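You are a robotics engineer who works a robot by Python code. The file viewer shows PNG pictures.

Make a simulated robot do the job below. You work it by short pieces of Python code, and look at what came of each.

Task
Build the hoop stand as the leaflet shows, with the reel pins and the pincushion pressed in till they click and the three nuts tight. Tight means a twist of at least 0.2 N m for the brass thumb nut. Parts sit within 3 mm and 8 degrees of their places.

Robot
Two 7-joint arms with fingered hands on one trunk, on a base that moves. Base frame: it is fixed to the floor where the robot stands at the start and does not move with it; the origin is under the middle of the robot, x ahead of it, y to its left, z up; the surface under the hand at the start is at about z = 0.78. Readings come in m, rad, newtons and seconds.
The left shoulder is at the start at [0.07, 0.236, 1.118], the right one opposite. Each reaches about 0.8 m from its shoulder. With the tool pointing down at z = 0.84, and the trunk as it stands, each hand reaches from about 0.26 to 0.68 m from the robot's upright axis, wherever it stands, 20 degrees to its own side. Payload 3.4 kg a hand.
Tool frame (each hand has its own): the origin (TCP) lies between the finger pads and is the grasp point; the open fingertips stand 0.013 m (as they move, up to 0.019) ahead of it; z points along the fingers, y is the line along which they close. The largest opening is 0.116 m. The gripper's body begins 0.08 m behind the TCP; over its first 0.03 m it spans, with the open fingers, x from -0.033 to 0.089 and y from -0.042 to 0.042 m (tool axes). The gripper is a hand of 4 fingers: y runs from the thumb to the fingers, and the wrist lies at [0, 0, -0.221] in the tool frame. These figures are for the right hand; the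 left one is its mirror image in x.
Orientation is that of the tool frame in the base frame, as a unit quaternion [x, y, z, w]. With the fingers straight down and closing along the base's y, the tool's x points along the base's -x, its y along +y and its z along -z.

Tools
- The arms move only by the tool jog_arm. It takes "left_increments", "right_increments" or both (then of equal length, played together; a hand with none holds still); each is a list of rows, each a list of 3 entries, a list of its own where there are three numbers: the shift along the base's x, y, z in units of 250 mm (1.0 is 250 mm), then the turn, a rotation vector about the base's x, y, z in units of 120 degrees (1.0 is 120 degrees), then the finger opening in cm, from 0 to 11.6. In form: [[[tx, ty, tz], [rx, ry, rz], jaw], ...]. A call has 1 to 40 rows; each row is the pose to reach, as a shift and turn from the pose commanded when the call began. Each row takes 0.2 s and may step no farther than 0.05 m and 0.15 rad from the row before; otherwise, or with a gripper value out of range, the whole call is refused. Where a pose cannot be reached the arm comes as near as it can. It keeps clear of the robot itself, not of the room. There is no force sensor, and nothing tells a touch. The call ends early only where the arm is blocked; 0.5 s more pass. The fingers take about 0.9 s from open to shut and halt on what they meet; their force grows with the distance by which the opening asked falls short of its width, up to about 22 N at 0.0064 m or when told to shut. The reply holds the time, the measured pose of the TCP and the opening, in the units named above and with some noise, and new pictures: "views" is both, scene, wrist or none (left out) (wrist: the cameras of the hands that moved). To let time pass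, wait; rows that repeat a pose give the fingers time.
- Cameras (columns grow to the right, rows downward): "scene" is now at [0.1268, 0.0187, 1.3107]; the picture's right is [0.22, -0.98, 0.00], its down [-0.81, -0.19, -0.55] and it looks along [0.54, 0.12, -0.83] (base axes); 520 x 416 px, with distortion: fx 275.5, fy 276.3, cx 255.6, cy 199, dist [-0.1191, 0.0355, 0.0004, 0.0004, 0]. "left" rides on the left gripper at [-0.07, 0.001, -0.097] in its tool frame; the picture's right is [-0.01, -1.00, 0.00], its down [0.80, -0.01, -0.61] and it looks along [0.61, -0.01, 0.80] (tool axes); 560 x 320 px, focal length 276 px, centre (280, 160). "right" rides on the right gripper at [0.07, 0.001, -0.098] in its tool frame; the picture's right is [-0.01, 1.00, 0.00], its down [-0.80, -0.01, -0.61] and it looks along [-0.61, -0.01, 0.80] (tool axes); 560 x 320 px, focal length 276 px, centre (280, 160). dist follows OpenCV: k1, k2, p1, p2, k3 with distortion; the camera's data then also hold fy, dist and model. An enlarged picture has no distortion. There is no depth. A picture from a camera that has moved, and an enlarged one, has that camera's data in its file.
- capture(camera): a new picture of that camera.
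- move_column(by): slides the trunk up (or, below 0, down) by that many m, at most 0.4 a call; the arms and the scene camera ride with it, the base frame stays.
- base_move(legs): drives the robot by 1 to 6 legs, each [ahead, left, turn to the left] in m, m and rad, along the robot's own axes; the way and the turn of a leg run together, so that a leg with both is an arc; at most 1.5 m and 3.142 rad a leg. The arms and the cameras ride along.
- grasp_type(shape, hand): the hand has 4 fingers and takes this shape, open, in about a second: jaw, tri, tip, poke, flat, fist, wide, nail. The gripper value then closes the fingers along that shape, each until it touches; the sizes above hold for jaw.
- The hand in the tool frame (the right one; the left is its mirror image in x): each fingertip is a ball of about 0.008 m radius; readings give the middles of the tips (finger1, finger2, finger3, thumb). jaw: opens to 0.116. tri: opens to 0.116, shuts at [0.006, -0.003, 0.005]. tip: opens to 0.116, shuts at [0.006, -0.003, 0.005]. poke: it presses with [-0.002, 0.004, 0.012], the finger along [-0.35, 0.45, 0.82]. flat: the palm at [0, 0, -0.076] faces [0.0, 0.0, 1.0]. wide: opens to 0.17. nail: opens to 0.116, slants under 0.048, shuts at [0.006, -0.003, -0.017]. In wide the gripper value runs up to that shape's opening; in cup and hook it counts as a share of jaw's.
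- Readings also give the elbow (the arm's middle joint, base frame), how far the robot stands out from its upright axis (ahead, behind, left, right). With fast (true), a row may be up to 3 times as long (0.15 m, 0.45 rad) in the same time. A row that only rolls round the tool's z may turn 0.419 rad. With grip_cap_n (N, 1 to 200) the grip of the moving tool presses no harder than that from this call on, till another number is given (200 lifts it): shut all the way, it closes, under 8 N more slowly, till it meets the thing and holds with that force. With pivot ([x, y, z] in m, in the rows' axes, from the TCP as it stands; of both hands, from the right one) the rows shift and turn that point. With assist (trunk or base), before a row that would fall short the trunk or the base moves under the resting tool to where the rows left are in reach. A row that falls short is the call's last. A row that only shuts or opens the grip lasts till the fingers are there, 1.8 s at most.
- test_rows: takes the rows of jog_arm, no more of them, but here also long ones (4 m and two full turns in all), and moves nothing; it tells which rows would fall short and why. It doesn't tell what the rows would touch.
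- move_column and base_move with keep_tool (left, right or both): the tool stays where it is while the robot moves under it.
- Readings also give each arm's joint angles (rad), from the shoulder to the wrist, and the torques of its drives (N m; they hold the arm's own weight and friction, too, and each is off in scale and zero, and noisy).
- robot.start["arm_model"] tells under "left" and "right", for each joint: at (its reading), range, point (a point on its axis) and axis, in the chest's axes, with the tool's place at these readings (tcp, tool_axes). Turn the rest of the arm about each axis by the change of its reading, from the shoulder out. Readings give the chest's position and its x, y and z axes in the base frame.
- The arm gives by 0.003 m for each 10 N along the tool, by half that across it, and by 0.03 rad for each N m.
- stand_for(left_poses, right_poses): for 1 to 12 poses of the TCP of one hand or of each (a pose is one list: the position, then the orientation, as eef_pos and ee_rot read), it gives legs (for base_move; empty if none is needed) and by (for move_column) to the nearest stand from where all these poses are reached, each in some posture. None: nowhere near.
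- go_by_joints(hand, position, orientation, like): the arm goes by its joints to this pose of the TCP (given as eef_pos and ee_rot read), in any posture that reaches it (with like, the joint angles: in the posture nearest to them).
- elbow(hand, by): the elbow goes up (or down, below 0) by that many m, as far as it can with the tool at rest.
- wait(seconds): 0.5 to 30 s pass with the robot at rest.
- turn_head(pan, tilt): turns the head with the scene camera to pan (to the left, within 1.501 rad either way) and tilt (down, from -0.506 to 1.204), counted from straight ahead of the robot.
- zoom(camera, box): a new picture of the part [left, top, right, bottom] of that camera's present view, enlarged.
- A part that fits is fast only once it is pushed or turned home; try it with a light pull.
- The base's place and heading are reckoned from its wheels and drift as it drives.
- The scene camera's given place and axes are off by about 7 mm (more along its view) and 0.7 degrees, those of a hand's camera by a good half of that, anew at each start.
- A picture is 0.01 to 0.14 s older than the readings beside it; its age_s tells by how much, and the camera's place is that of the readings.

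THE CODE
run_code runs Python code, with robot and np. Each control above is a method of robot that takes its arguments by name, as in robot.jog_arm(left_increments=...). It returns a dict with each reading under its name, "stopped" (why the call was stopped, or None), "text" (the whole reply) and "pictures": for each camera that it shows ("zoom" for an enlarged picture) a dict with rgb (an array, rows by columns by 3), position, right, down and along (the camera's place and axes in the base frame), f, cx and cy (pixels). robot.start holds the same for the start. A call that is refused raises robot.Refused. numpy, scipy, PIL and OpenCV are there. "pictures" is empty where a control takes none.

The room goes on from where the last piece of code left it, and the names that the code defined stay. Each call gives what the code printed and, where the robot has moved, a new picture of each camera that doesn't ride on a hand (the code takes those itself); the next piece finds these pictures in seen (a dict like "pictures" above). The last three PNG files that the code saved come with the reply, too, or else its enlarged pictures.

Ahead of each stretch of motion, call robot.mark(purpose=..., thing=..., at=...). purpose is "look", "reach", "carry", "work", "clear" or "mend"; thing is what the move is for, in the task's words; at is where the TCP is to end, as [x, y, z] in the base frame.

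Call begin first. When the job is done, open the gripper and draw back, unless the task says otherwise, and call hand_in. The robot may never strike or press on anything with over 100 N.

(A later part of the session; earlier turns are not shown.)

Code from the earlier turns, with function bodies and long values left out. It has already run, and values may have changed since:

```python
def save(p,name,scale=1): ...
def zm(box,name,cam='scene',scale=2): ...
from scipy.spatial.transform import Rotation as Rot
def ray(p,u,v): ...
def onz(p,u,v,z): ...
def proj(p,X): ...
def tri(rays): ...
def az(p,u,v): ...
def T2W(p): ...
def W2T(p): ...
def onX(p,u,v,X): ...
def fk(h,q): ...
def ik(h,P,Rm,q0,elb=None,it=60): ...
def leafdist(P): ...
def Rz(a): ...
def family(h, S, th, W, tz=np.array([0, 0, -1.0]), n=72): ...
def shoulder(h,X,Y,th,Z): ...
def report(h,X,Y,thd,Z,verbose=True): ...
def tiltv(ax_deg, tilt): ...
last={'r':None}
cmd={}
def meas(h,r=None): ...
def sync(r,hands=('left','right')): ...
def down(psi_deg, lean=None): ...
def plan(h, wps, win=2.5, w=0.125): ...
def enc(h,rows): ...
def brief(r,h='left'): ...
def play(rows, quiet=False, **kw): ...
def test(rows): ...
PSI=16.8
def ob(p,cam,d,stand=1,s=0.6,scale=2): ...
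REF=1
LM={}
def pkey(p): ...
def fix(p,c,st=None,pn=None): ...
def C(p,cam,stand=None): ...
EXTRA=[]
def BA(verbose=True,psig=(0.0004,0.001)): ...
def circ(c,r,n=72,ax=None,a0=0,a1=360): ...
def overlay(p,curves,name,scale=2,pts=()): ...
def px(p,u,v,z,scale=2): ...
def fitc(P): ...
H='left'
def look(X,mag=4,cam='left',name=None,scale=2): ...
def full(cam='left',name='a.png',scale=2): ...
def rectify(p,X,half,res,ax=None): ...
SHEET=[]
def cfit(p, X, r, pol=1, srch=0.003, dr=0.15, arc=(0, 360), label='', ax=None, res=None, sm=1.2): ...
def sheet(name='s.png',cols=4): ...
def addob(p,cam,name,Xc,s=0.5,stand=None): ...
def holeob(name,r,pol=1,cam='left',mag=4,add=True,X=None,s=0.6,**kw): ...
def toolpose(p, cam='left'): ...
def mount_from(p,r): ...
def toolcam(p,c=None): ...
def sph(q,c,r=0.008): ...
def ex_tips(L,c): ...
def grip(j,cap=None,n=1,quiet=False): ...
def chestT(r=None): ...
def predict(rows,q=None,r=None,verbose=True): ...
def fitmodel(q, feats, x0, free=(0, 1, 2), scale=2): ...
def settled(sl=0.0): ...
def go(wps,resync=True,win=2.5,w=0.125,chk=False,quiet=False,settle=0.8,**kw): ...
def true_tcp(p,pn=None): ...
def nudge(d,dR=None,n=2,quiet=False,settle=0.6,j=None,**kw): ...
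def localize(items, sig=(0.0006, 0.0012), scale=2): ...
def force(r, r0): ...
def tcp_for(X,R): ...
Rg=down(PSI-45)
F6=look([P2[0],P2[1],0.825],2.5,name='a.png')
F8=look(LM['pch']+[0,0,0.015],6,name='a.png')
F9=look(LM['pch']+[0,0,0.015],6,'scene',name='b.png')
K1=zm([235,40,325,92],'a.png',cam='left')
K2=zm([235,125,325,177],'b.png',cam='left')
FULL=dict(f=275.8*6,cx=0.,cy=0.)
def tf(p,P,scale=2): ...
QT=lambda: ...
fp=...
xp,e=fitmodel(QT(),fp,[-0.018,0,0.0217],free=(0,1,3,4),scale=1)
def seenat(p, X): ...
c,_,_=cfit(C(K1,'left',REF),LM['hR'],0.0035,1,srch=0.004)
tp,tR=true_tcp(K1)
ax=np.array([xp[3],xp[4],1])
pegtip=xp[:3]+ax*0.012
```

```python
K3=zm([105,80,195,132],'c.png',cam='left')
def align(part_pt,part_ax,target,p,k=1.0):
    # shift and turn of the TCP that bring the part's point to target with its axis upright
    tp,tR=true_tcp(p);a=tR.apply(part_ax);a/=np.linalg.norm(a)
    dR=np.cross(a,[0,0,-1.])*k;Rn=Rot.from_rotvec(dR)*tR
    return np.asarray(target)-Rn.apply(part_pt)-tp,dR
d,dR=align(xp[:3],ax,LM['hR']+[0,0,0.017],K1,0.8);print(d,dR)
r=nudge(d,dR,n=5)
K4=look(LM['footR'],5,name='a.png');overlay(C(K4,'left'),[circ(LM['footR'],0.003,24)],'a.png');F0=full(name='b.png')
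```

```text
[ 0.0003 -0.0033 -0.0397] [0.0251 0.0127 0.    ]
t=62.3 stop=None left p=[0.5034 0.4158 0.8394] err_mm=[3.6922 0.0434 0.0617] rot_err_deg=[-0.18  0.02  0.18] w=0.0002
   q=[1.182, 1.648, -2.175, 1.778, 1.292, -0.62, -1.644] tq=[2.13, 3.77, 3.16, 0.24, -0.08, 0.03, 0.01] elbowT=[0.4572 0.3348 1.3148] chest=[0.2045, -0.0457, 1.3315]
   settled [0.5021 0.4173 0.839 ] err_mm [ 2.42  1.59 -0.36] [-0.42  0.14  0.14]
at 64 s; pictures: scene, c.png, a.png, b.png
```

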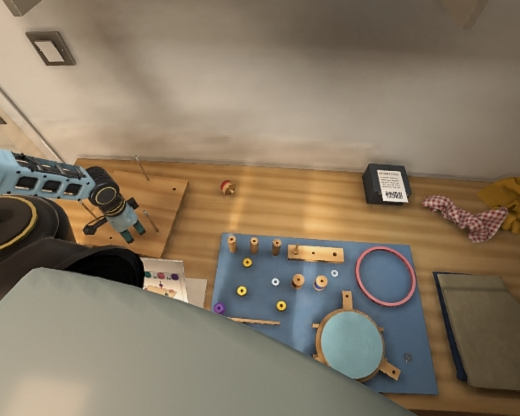

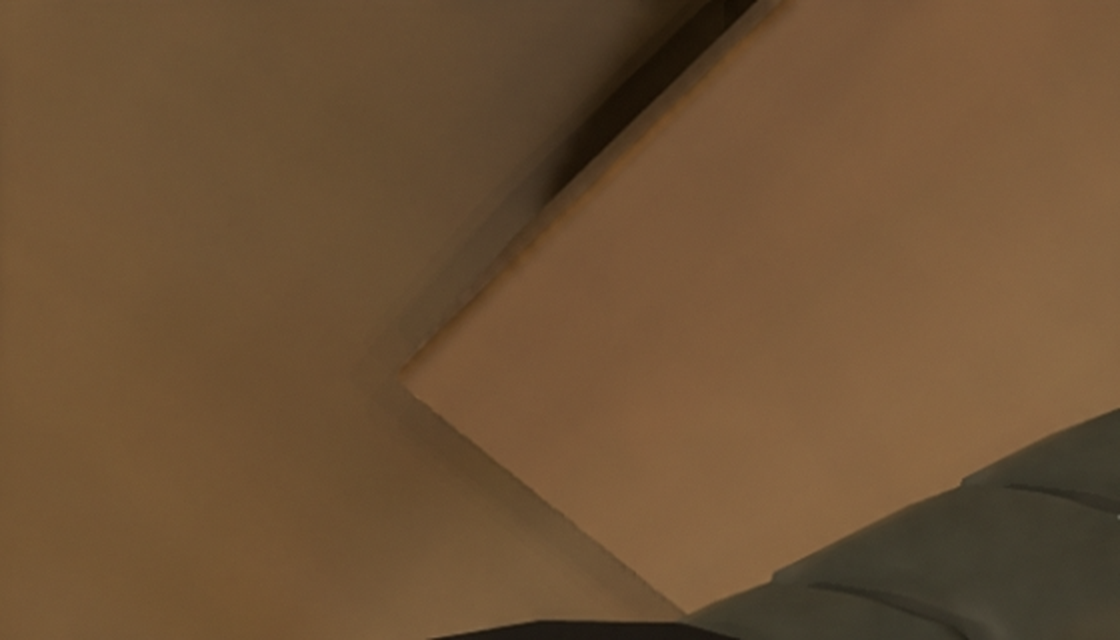

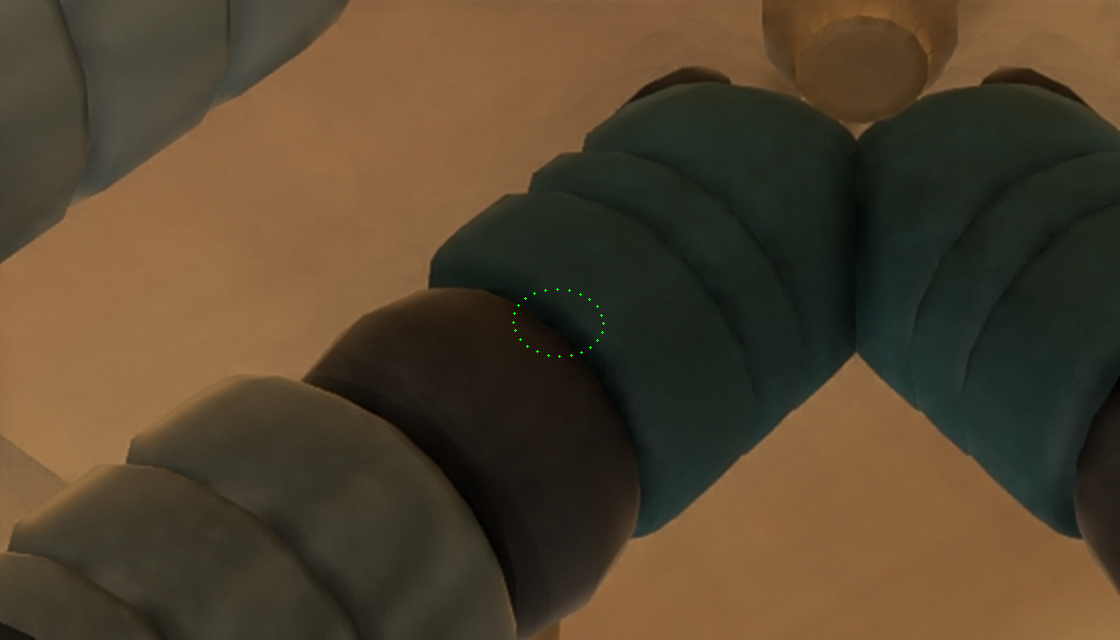

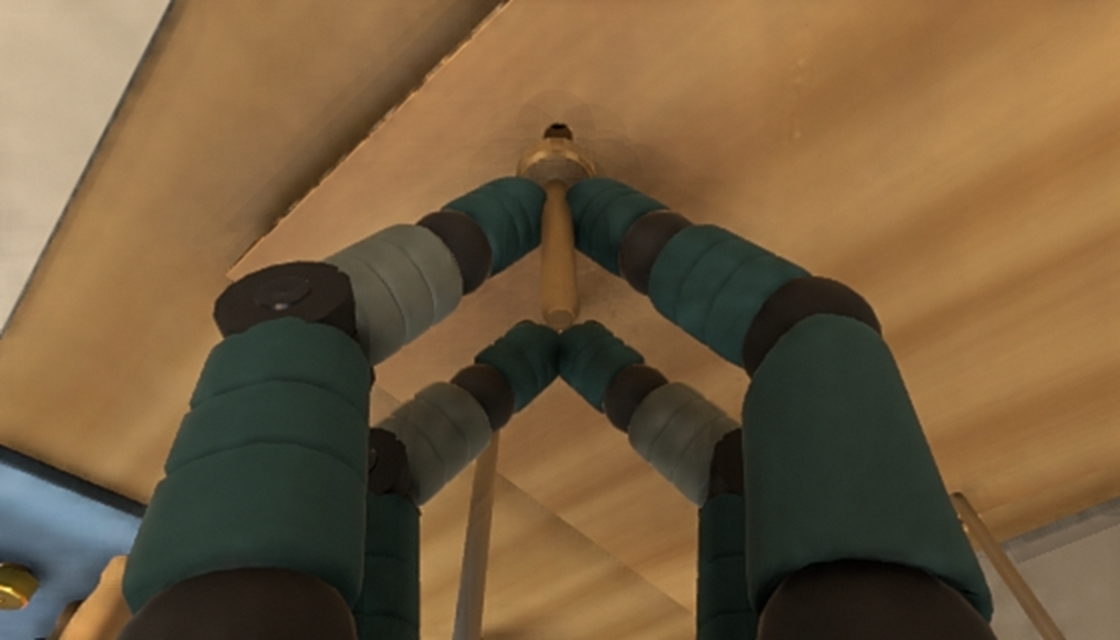

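```python
K5=zm([235,45,325,97],'a.png',cam='left')
c,rr,sc=cfit(C(K5,'left',REF),LM['hR'],0.0035,1,srch=0.004,dr=0,arc=(135-75,135+75));sheet();print((c-LM['hR'])*1000)
tp,tR=localize([(K5,LM['hR'],seenat(K5,c))])
print('to go',(LM['hR']-(tp+tR.apply(pegtip)))*1000,'axis',tR.apply(ax))
K6=look(T2W([0.77,0.03,0.8]),6,'scene',name='b.png')
```

```text
[-0.3705 -0.6207  0.    ]
pose error mm/mrad [ 0.33  0.57  0.02  0.31 -0.19  0.12] res [0.1 0. ]
to go [-1.6942  1.9721 -7.4331] axis [ 0.0025 -0.0112 -1.0005]
at 64 s; pictures: a.png, s.png, b.png
```

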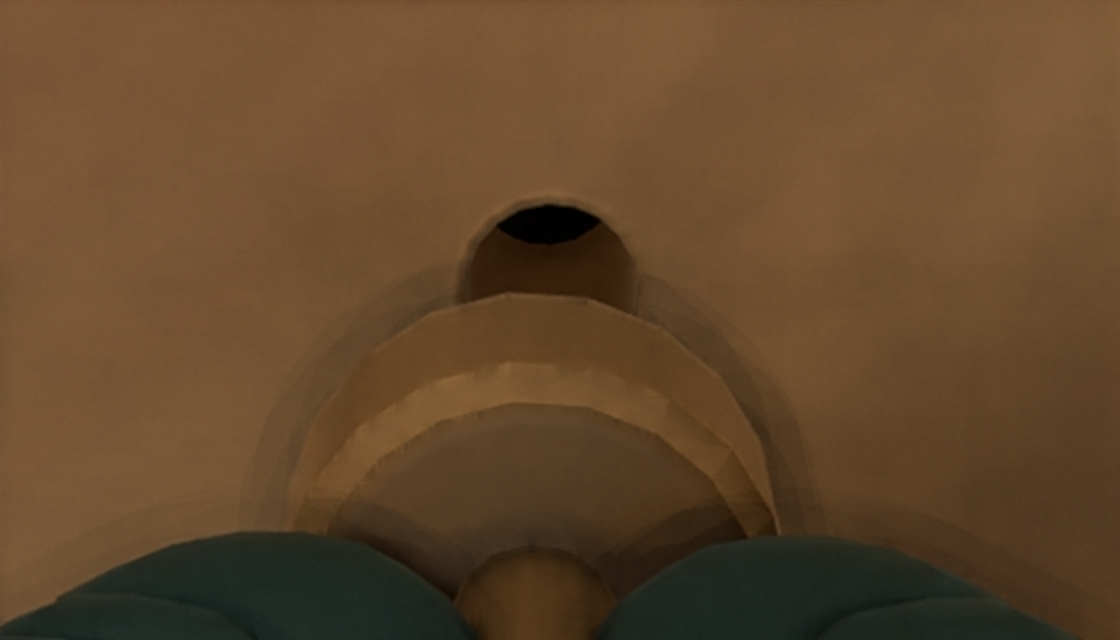

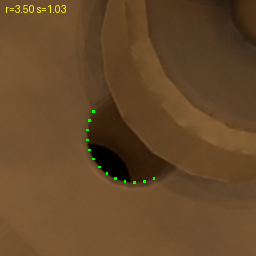

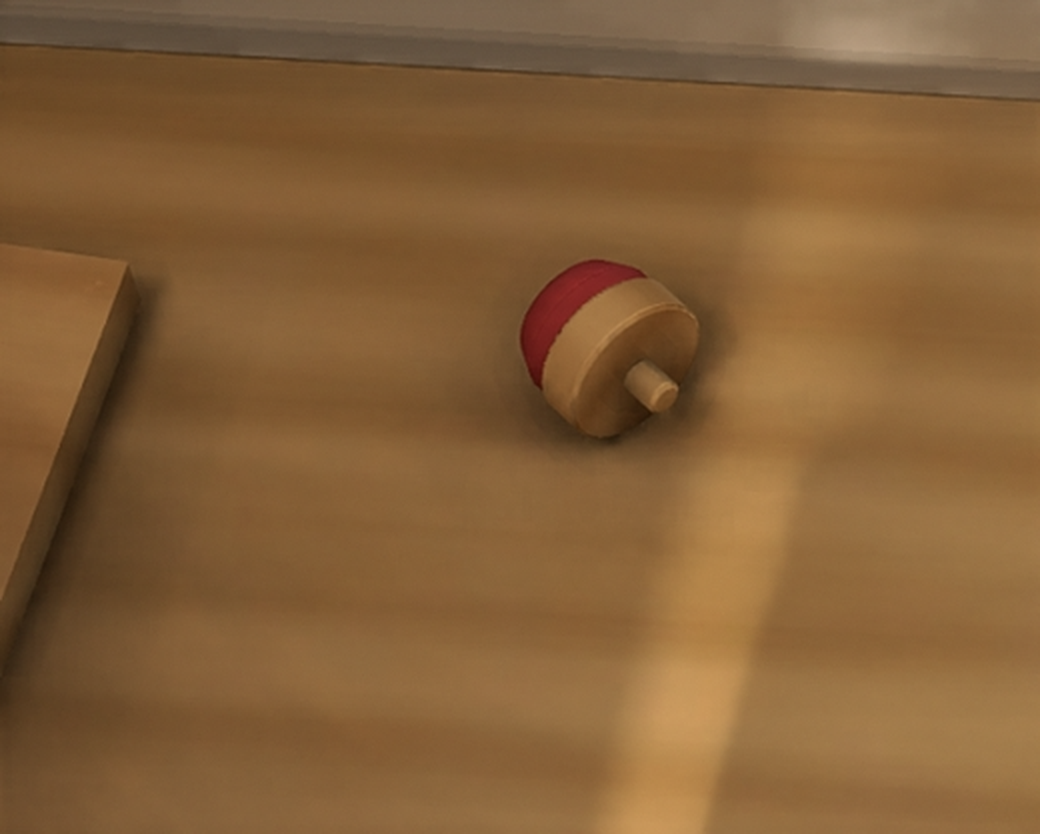

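```python
LM['cNR']=px(C(K3,'left',REF),400,378,0.7985)
r=nudge([-0.0017,0.0020,-0.004],n=2)
K5=zm([235,45,325,97],'a.png',cam='left')
K6=look(LM['footF'],5);overlay(C(K6,'left'),[circ(LM['footF'],0.003,24)],'b.png');
```

```text
t=65.0 stop=None left p=[0.5013 0.4168 0.8346] err_mm=[ 3.2922 -0.9566 -0.7383] rot_err_deg=[-0.18  0.02  0.18] w=0.0002
   q=[1.171, 1.632, -2.183, 1.761, 1.295, -0.599, -1.642] tq=[2.62, 3.97, 3.29, 0.16, -0.07, -0.11, 0.02] elbowT=[0.4561 0.3299 1.3146] chest=[0.2045, -0.0457, 1.3315]
   settled [0.5005 0.42   0.8339] err_mm [ 2.48  2.23 -1.43] [-0.32  0.16  0.11]
at 65 s; pictures: scene, a.png, b.png
```

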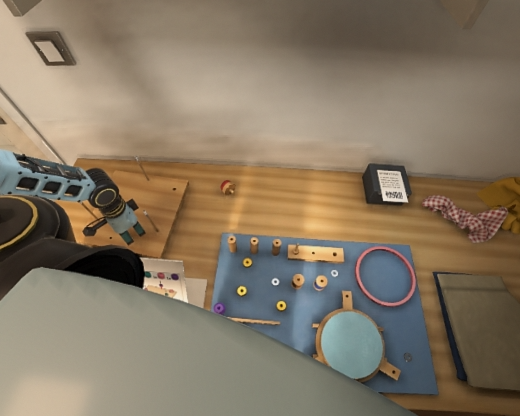

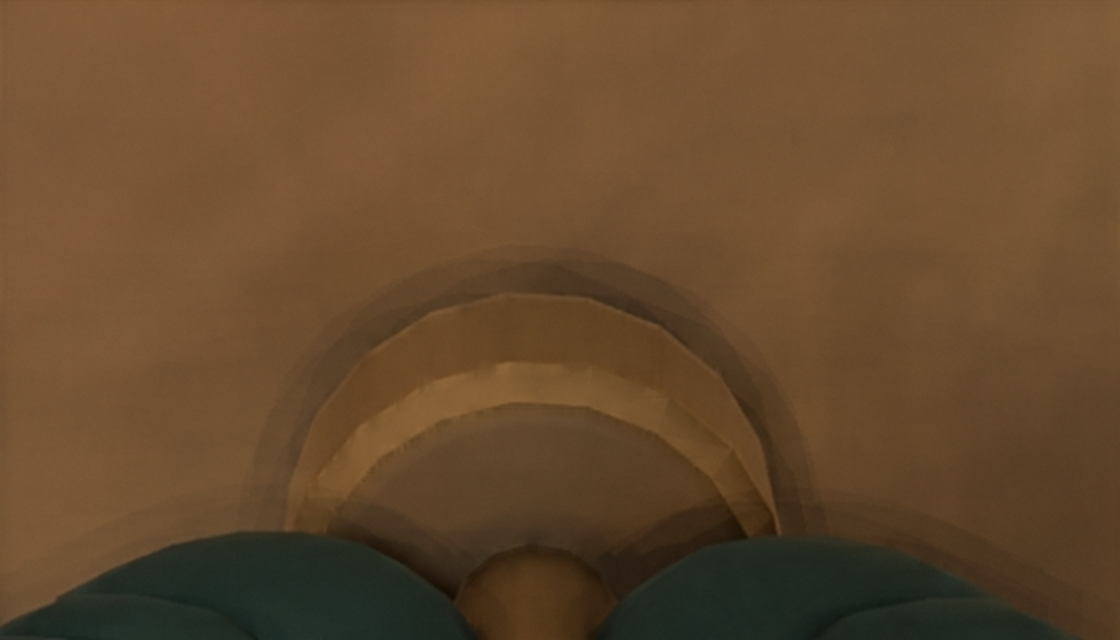

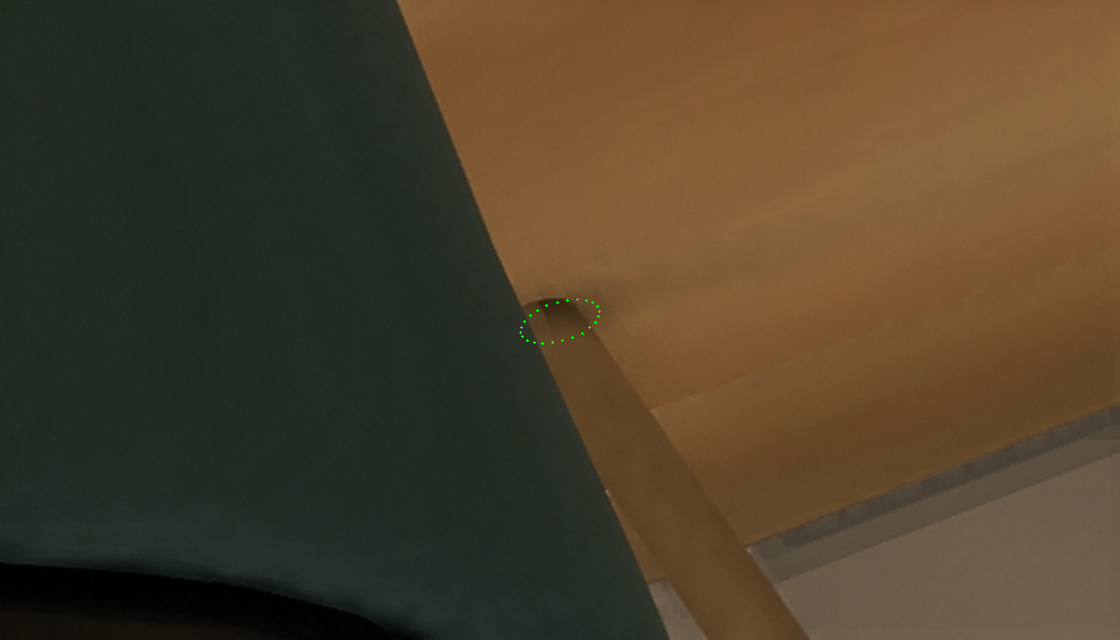

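```python
r0=last['r']
r=nudge([0,0,-0.007],n=3);print('F',force(r,r0),r['left_fingertips'])
K7=zm([205,55,355,175],'a.png',cam='left',scale=1.5)
r=nudge([0,0,-0.005],n=2);print('F',force(r,r0),r['left_fingertips'])
K8=zm([205,55,355,175],'b.png',cam='left',scale=1.5)
```

```text
t=66.1 stop=None left p=[0.4999 0.4187 0.8277] err_mm=[ 1.8922  0.9434 -0.6383] rot_err_deg=[-0.27  0.16  0.3 ] w=0.001
   q=[1.157, 1.607, -2.192, 1.738, 1.302, -0.576, -1.637] tq=[2.05, 4.11, 2.69, 0.05, 0.0, 0.01, -0.02] elbowT=[0.4642 0.3298 1.3111] chest=[0.2044, -0.046, 1.3315]
   settled [0.5004 0.4187 0.8286] err_mm [2.44 0.89 0.25] [-0.43  0.14  0.15]
F [ 0.7635 -0.3009  1.1258] [[-0.0187, 0.0086, 0.0042], [0.0188, 0.0056, 0.0042], [0.0192, -0.0063, 0.0033], [-0.0174, -0.0094, 0.0044]]
t=67.0 stop=None left p=[0.5    0.4178 0.8244] err_mm=[1.9922 0.0434 1.0617] rot_err_deg=[-0.02  0.22  0.19] w=0.0008
   q=[1.152, 1.592, -2.196, 1.726, 1.299, -0.567, -1.627] tq=[0.94, 2.89, 1.56, 0.41, 0.3, 0.06, -0.02] elbowT=[0.4657 0.3299 1.3083] chest=[0.2049, -0.0472, 1.3314]
   settled [0.4996 0.4191 0.8245] err_mm [1.63 1.34 1.19] [-0.14  0.25  0.11]
F [0.583  0.5833 8.9537] [[-0.0187, 0.0086, 0.0042], [0.0188, 0.0056, 0.0042], [0.0192, -0.0063, 0.0033], [-0.0174, -0.0094, 0.0044]]
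at 67 s; pictures: scene, a.png, b.png
```

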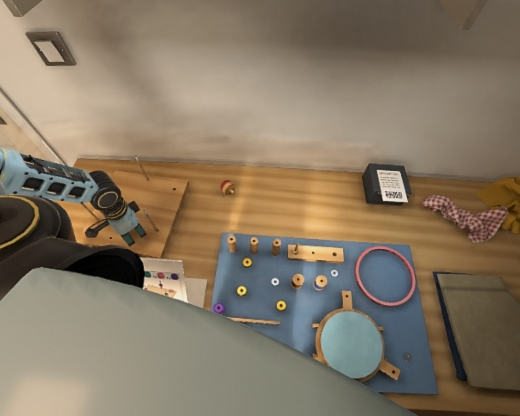

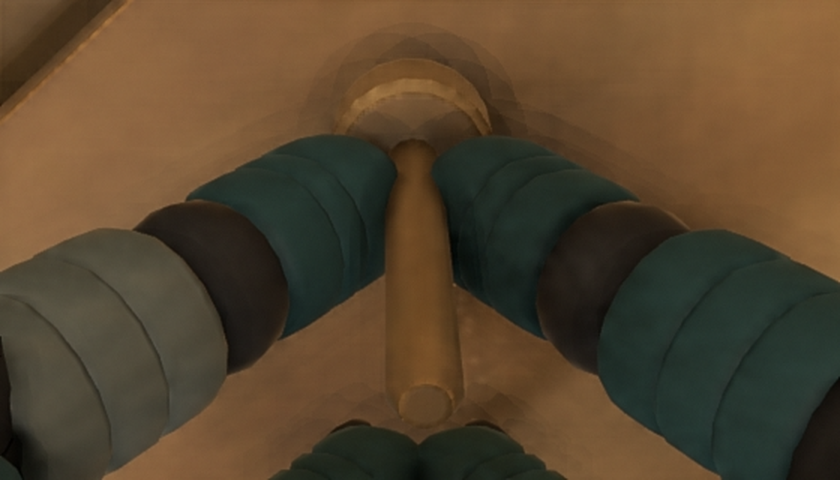

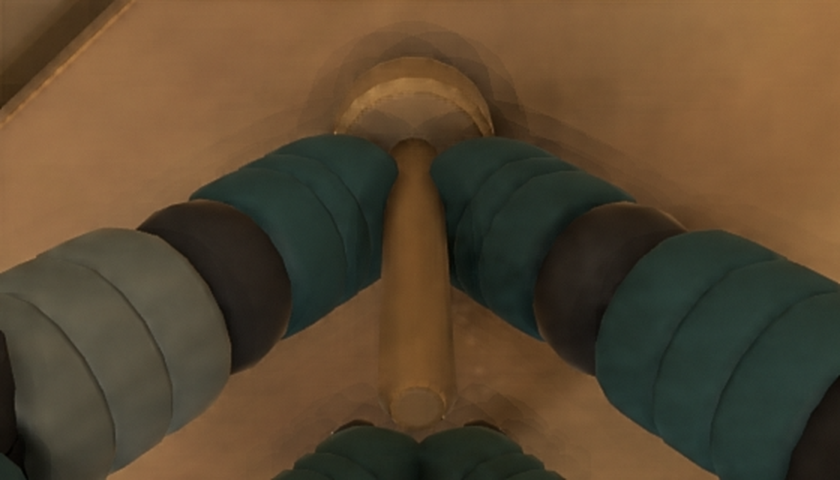

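```python
robot.mark(purpose='work',thing='reel pin',at=[0.500,0.419,0.820])
r=nudge([0,0,-0.004],n=2);print('F',force(r,r0),r['left_fingertips'])
K7=zm([205,55,355,175],'a.png',cam='left',scale=1.5)
r=nudge([0,0,-0.004],n=2);print('F',force(r,r0),r['left_fingertips'])
K8=zm([205,55,355,175],'b.png',cam='left',scale=1.5)
K9=look(LM['hR']+[0,0,0.01],6,'scene',name='c.png')
```

```text
t=67.9 stop=None left p=[0.5022 0.4176 0.8193] err_mm=[ 4.1922 -0.1566 -0.0383] rot_err_deg=[-0.13  0.24  0.19] w=0.0008
   q=[1.143, 1.576, -2.201, 1.712, 1.306, -0.555, -1.623] tq=[1.2, 3.07, 1.72, 0.2, 0.14, 0.23, -0.01] elbowT=[0.472  0.3224 1.3046] chest=[0.2049, -0.0473, 1.3313]
   settled [0.5006 0.4204 0.8222] err_mm [2.55 2.65 2.84] [-0.16  0.3   0.15]
F [0.368  0.1451 8.2878] [[-0.0187, 0.0086, 0.0042], [0.0188, 0.0056, 0.0042], [0.0192, -0.0063, 0.0033], [-0.0174, -0.0094, 0.0044]]
t=68.5 stop=None left p=[0.5013 0.4182 0.8207] err_mm=[3.2922 0.4434 5.3617] rot_err_deg=[-0.13  0.24  0.3 ] w=0.0009
   q=[1.141, 1.573, -2.201, 1.707, 1.306, -0.55, -1.623] tq=[-0.44, 2.86, 0.08, 0.08, 0.21, -0.03, -0.02] elbowT=[0.4737 0.3251 1.3059] chest=[0.2044, -0.0483, 1.3309]
   settled [0.5005 0.4203 0.8217] err_mm [2.51 2.51 6.33] [-0.06  0.26  0.14]
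F [ 1.7657 -0.2751 13.9119] [[-0.0187, 0.0086, 0.0042], [0.0188, 0.0056, 0.0042], [0.0192, -0.0063, 0.0033], [-0.0174, -0.0094, 0.0044]]
at 68 s; pictures: scene, a.png, b.png, c.png
```

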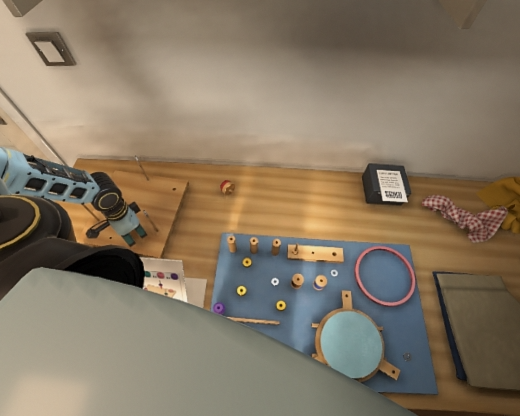

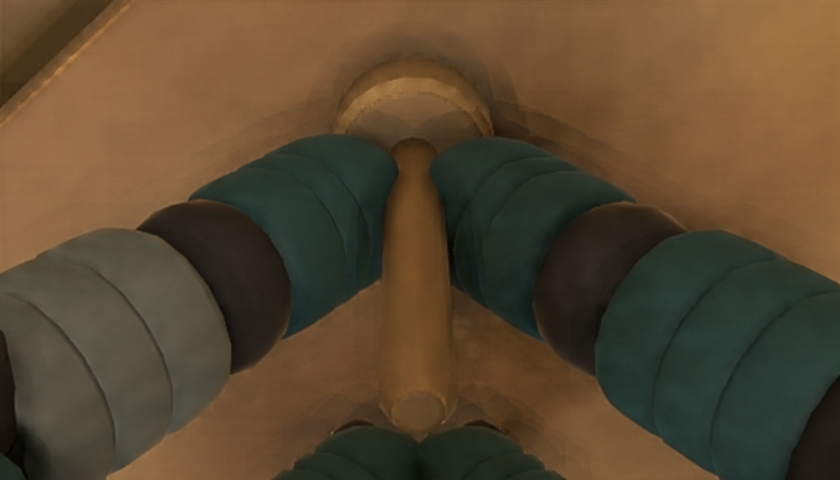

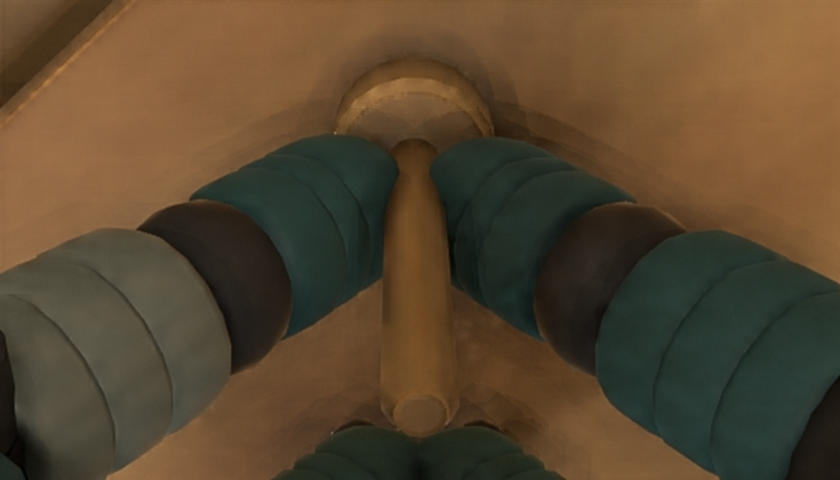

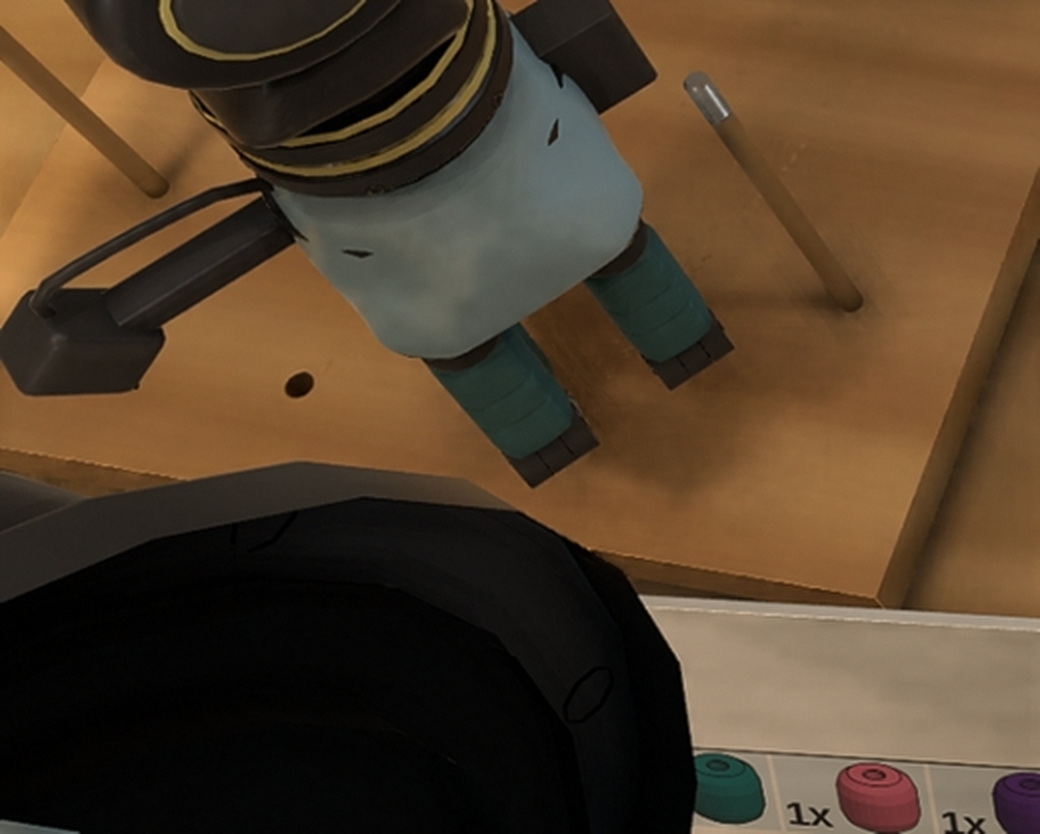

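```python
r=nudge([0,0,-0.003],n=2);print('F',force(r,r0),r['left_fingertips'])
K7=zm([205,55,355,175],'a.png',cam='left',scale=1.5)
r=nudge([0,0,0.009],n=3,grip_cap_n=2.5,settle=0)
r=nudge([0,0,0.009],n=4);print('F',force(r,r0),r['left_fingertips'])
K8=zm([205,55,355,175],'b.png',cam='left',scale=1.5)
K6=look(T2W([0.77,0.03,0.8]),6,'scene',name='c.png',scale=1.5)
```

```text
t=69.1 stop=None left p=[0.5013 0.4174 0.8194] err_mm=[ 3.2922 -0.3566  7.0617] rot_err_deg=[0.26 0.38 0.19] w=0.0013
   q=[1.14, 1.564, -2.201, 1.7, 1.306, -0.553, -1.618] tq=[-0.67, 1.12, -0.16, 0.98, 0.45, 0.49, 0.02] elbowT=[0.472  0.3241 1.3043] chest=[0.2029, -0.0492, 1.3321]
   settled [0.5015 0.4188 0.8208] err_mm [3.48 1.   8.47] [0.14 0.32 0.09]
F [ 0.514   1.7431 20.2449] [[-0.0187, 0.0069, 0.0039], [0.0188, 0.0056, 0.0042], [0.0192, -0.0063, 0.0033], [-0.0174, -0.0094, 0.0044]]
t=70.4 stop=None left p=[0.5003 0.4178 0.8208] err_mm=[ 2.2922  0.0434 -0.5383] rot_err_deg=[-0.29  0.05  0.19] w=0.0001
   q=[1.138, 1.583, -2.194, 1.717, 1.304, -0.552, -1.627] tq=[1.86, 5.19, 2.34, 0.13, 0.04, -0.15, -0.03] elbowT=[0.4679 0.3263 1.3064] chest=[0.2043, -0.0458, 1.3314]
t=71.8 stop=None left p=[0.4998 0.4176 0.8283] err_mm=[ 1.7922 -0.1566 -2.0383] rot_err_deg=[-0.32 -0.06  0.07] w=0.0001
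   q=[1.147, 1.614, -2.178, 1.747, 1.293, -0.576, -1.634] tq=[2.75, 5.5, 2.93, 0.64, 0.16, -0.38, -0.04] elbowT=[0.4631 0.3321 1.3118] chest=[0.2053, -0.0452, 1.3303]
   settled [0.5006 0.419  0.8291] err_mm [ 2.61  1.26 -1.24] [-0.43  0.03  0.12]
F [ 3.3278  0.3241 -9.3019] [[-0.0187, 0.0095, 0.0051], [0.0186, 0.0058, 0.0043], [0.0192, -0.0061, 0.004], [-0.0185, -0.0091, 0.0048]]
at 72 s; pictures: scene, a.png, b.png, c.png
```

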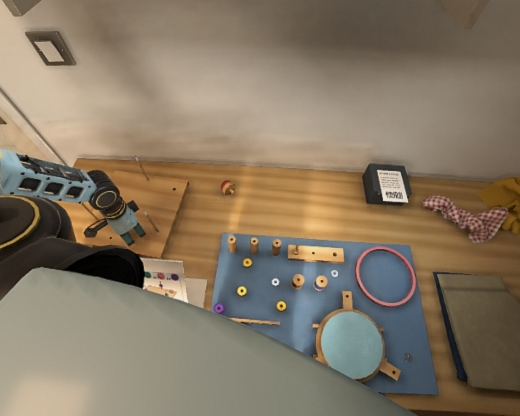

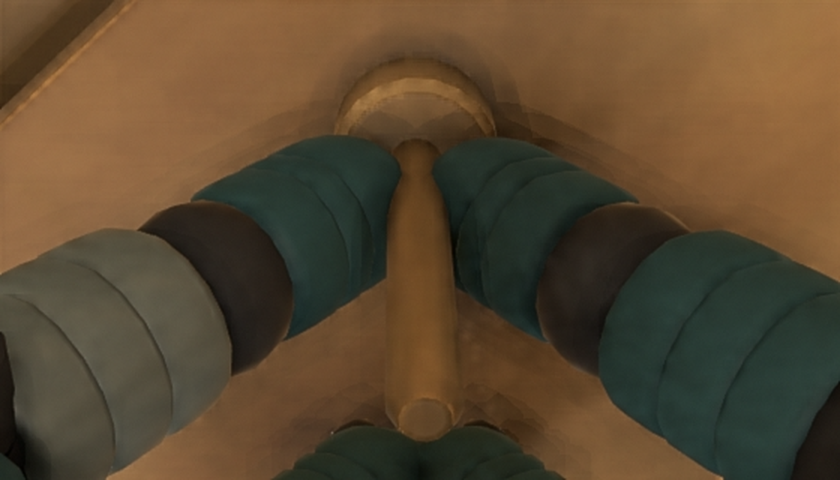

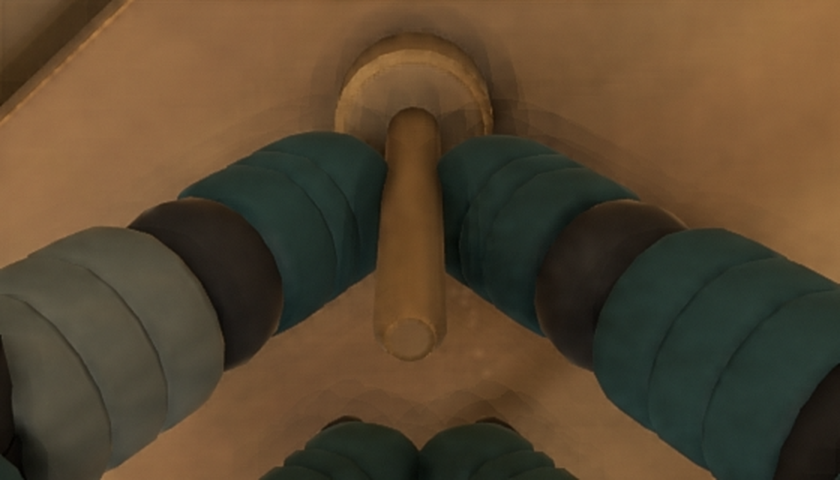

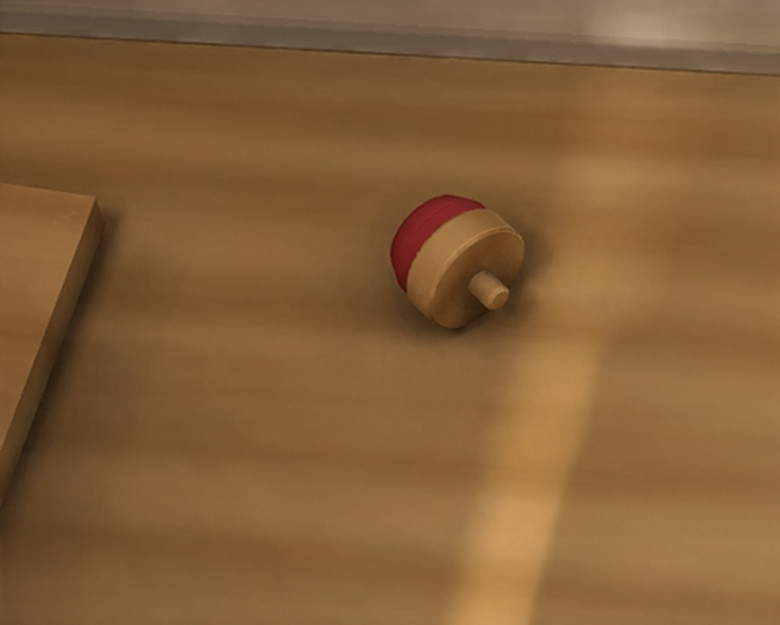

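```python
robot.mark(purpose='clear',thing='reel pin',at=[0.50,0.419,0.97])
r=grip(2.2,quiet=True)
p0=cmd[H][0];P1=LM['pin1top'].copy()
robot.mark(purpose='reach',thing='reel pin',at=[float(x) for x in tcp_for([P1[0],P1[1],0.8205],Rg)])
r=go([dict(p=[p0[0],p0[1],0.965],R=Rg,v=0.035),dict(p=T2W([0.61,0.08,0.96])),dict(p=tcp_for(P1+[0,0,0.05],Rg),v=0.035),dict(p=tcp_for(P1+[0,0,-0.008],Rg),v=0.018)],resync=False,chk=True)
F4=look(P1-[0,0,0.02],2.5,name='a.png')
```

```text
pred q [ 1.13  0.4  -1.81  1.45  1.19 -1.13 -0.74] elbow [0.5898 0.0556 1.2135] max ik err 0.0 min leaf clearance 0.075 at row 0 of 23 end 0.14 shelf 0.053
t=78.6 stop=None left p=[ 0.6433 -0.0332  0.8534] err_mm=[ 3.443  -1.04   -0.3339] rot_err_deg=[ 0.   -0.    0.32] w=0.0221
   q=[1.093, 0.407, -1.761, 1.45, 1.145, -1.162, -0.742] tq=[11.87, 0.23, 4.91, 1.96, 0.05, -0.01, -0.04] elbowT=[0.5881 0.0587 1.2059] chest=[0.2061, -0.0491, 1.3325]
   settled [ 0.6429 -0.0303  0.8532] err_mm [ 3.09  1.84 -0.52] [0.01 0.02 0.27]
at 79 s; pictures: scene, a.png
```

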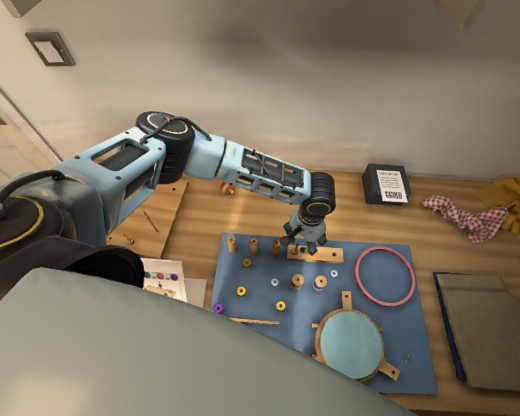

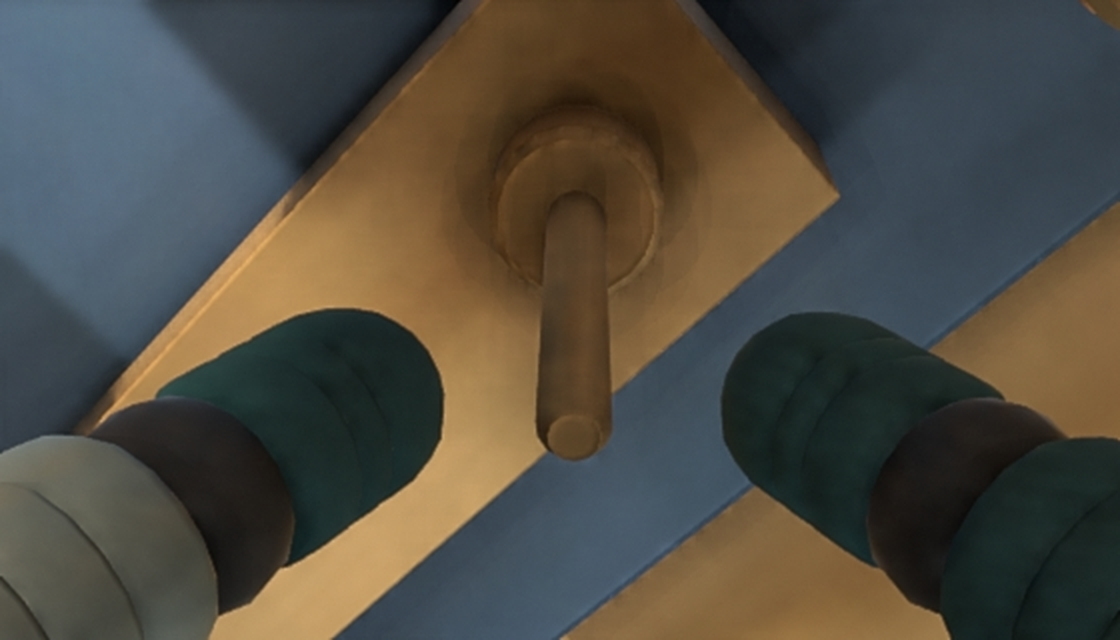

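```python
cmd[H]=(cmd[H][0]+[0.0023,0,-0.0005],cmd[H][1])
PINCH=np.array([-0.0183,0,0.0045])
tp,tR=localize([(F4,P1,(574,437)),(F4,[P1[0],P1[1],0.812],(576,214)),(F4,LM['hFL'],(840,195))])
d=np.array([P1[0],P1[1],0.8205])-(tp+tR.apply(PINCH));print('to go',d*1000)
r=nudge(d,n=4,j=1.8)
F5=look([P1[0],P1[1],0.825],2.5,name='a.png')
```

```text
pose error mm/mrad [-0.73 -0.95 -0.19 -0.35  0.15 -0.05] res [-0.7 -0.6  0.1  1.5  0.2 -0.9]
to go [ -2.6539  -0.5891 -28.0323]
t=79.9 stop=None left p=[ 0.6397 -0.0342  0.8248] err_mm=[ 0.1969 -1.451  -0.4016] rot_err_deg=[ 0.   -0.    0.32] w=0.0172
   q=[1.04, 0.367, -1.773, 1.356, 1.122, -1.108, -0.766] tq=[11.26, 0.1, 4.61, 1.89, -0.04, 0.03, 0.01] elbowT=[0.5784 0.0536 1.1932] chest=[0.2061, -0.0491, 1.3325]
   settled [ 0.6403 -0.031   0.8247] err_mm [ 0.83  1.7  -0.49] [-0.02  0.04  0.29]
at 80 s; pictures: scene, a.png
```

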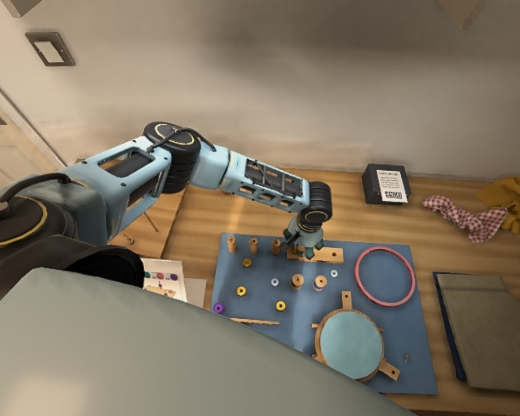

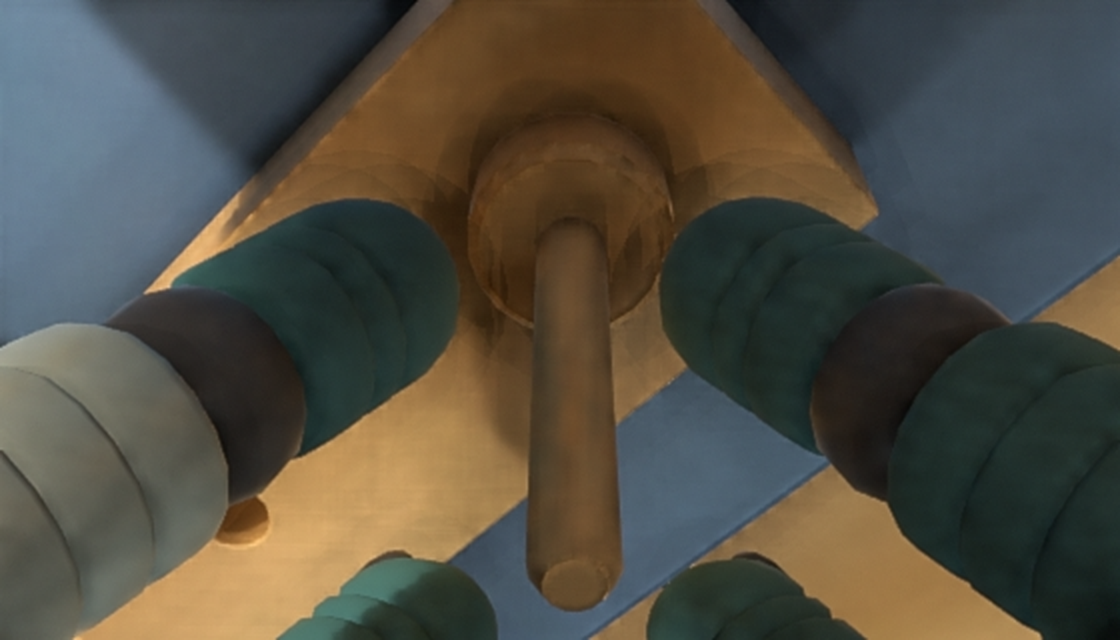

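```python
r=grip(0,cap=12)
F6=look([P1[0],P1[1],0.825],2.5,name='c.png',scale=1.5)
ob(K9,'scene',dict(hL=(299,384),footR=(848,299),footL=(155,185),tipR=(695,80),cNR=(879,599)),s=0.7);ob(K3,'left',dict(cNR=(400,378)),s=1.5)
EXTRA.append(lambda L,c:np.array([L[k][2]-L['hR'][2] for k in ('hL','pch','footR','footL','footF','cFR','cNR')])/0.0002)
BA(['hR','hL','footL','tipL','cNR'],psig=(0.0006,0.0012))
p0=cmd[H][0];hL=LM['hL'];Rh=down(PSI+45)
robot.mark(purpose='carry',thing='reel pin',at=[float(x) for x in tcp_for([hL[0],hL[1],0.817],Rh)])
wp=[dict(p=p0+[0,0,0.025],v=0.012),dict(p=p0+[0,0,0.11],v=0.03),dict(p=T2W([0.61,0.08,0.985]),R=down(PSI-5)),dict(p=tcp_for([hL[0],hL[1],0.98],Rh),R=Rh,v=0.035),dict(p=tcp_for([hL[0],hL[1],0.89],Rh),v=0.03),dict(p=tcp_for([hL[0],hL[1],0.85],Rh),v=0.018)]
r=go(wp,resync=False,chk=True);print(r['left_fingertips'])
K1=zm([235,40,325,92],'a.png',cam='left');K2=zm([235,125,325,177],'b.png',cam='left')
```

```text
t=81.1 stop=None left p=[ 0.6398 -0.0342  0.825 ] err_mm=[ 0.2969 -1.451  -0.2016] rot_err_deg=[ 0.   -0.    0.32] w=0.0018
   q=[1.04, 0.367, -1.773, 1.358, 1.122, -1.11, -0.766] tq=[10.56, 0.23, 4.32, 1.94, -0.08, 0.01, 0.02] elbowT=[0.5784 0.0536 1.1932] chest=[0.2061, -0.0491, 1.3325]
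   tips [[-0.0186, 0.0081, 0.0038], [0.0179, 0.0053, 0.004], [0.0185, -0.0059, 0.0039], [-0.0195, -0.0071, 0.0038]]
  big scene tipR [-0.4811 -3.2367]
rms 0.5790147181270073 pose noise rms mm/mrad [0.2581 0.3177 0.236  0.4384 0.3505 0.4509]
scene [-6.3116  0.1045 -4.8008] [-0.3484 -0.1745 -0.2089] sd [1.5165 1.4226 1.1006] [0.101  0.1066 0.0724]
left [ 1.0922 -0.8336 -0.0463] [-0.4274  0.1283  0.2998] sd [0.3703 0.4709 0.7037] [0.0892 0.0772 0.079 ]
right [-0.0954 -2.3989 -0.8606] [ 0.1849  0.1153 -0.1451] sd [1.0645 1.2711 1.021 ] [0.1341 0.1044 0.0913]
{0: array([-0.0021, -0.0005,  0.0003]), 1: array([0., 0., 0.])}
cNR      [0.4732 0.324  0.7981] T [0.5467 0.1734] sd [0.4 0.6 0.9]
footL    [0.5045 0.571  0.7983] T [0.648  0.4009] sd [0.7 0.8 0.9]
hL       [0.4696 0.4973 0.7983] T [0.5933 0.3404] sd [0.6 0.7 0.9]
hR       [0.4831 0.4284 0.7983] T [0.5863 0.2705] sd [0.4 0.5 0.9]
tipL     [0.5039 0.5695 0.9187] T [0.647  0.3995] sd [1.1 1.9 2. ]
pred q [ 1.23  1.74 -2.23  1.51  1.77 -0.59 -0.71] elbow [0.4319 0.3378 1.3256] max ik err 0.0 min leaf clearance 0.085 at row 27 of 28 end 0.085 shelf 0.062
t=87.8 stop=None left p=[0.4789 0.5145 0.854 ] err_mm=[ 0.6476  1.0381 -0.5   ] rot_err_deg=[-0.26 -0.02  0.21] w=0.0003
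   q=[1.234, 1.752, -2.229, 1.529, 1.751, -0.588, -0.691] tq=[0.78, 3.88, 3.28, -0.74, -0.06, 0.03, 0.01] elbowT=[0.432  0.3429 1.3254] chest=[0.2048, -0.0454, 1.333]
   settled [0.477  0.514  0.8556] err_mm [-1.22  0.58  1.12] [-0.35 -0.11  0.17]
[[-0.019, 0.0051, 0.0033], [0.0179, 0.0053, 0.004], [0.0185, -0.0059, 0.0039], [-0.0188, -0.0055, 0.0025]]
at 88 s; pictures: scene, c.png, a.png, b.png
```

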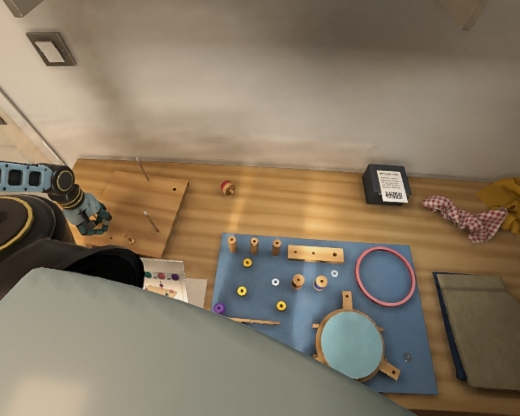

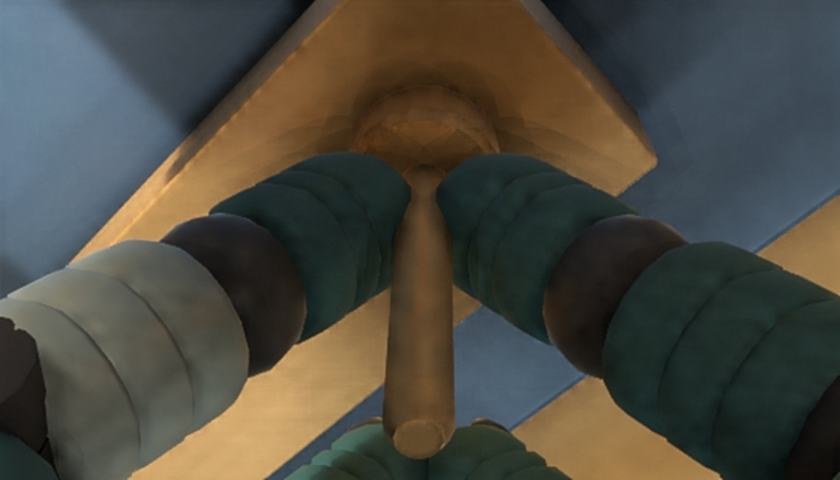

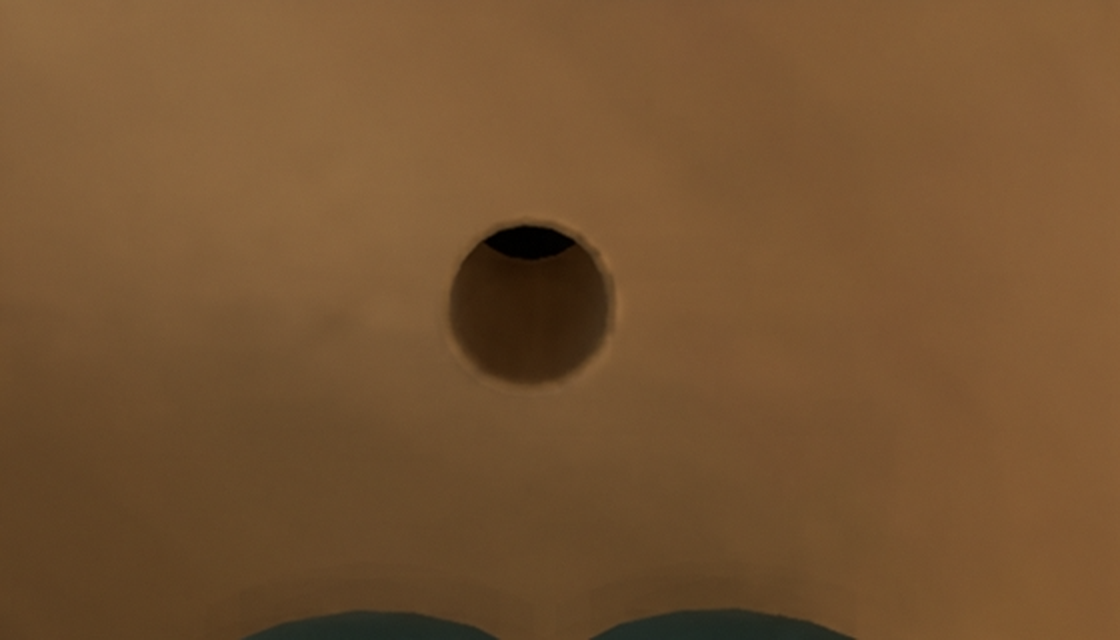

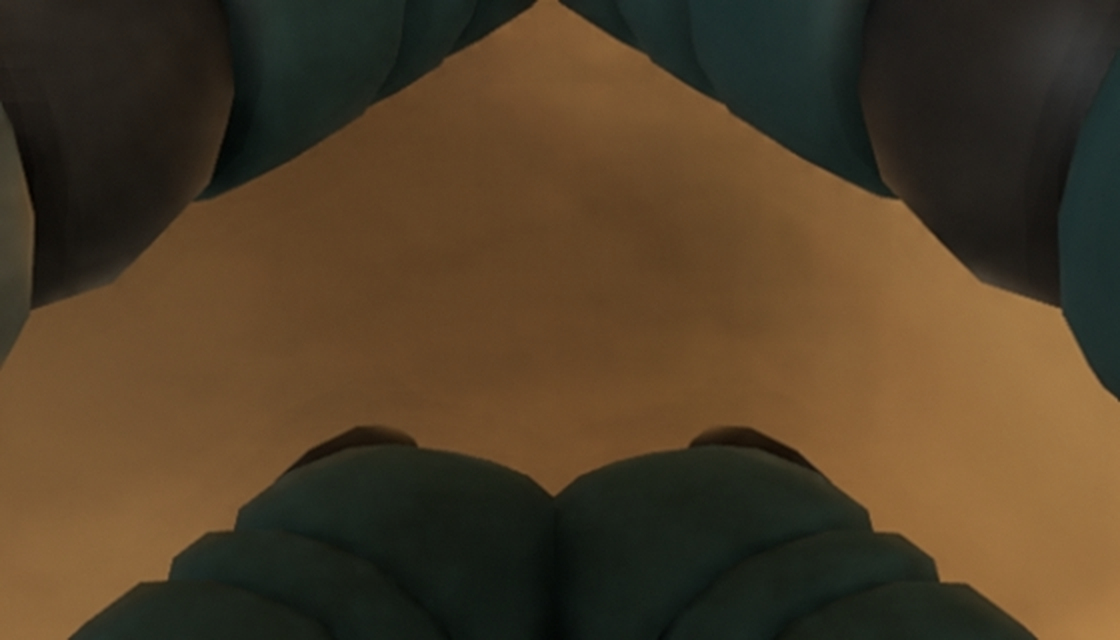

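```python
S6=full('scene','a.png',2.4);zm([190,170,370,314],'b.png');zm([50,150,210,278],'c.png')
```

```text
at 88 s; pictures: a.png, b.png, c.png
```

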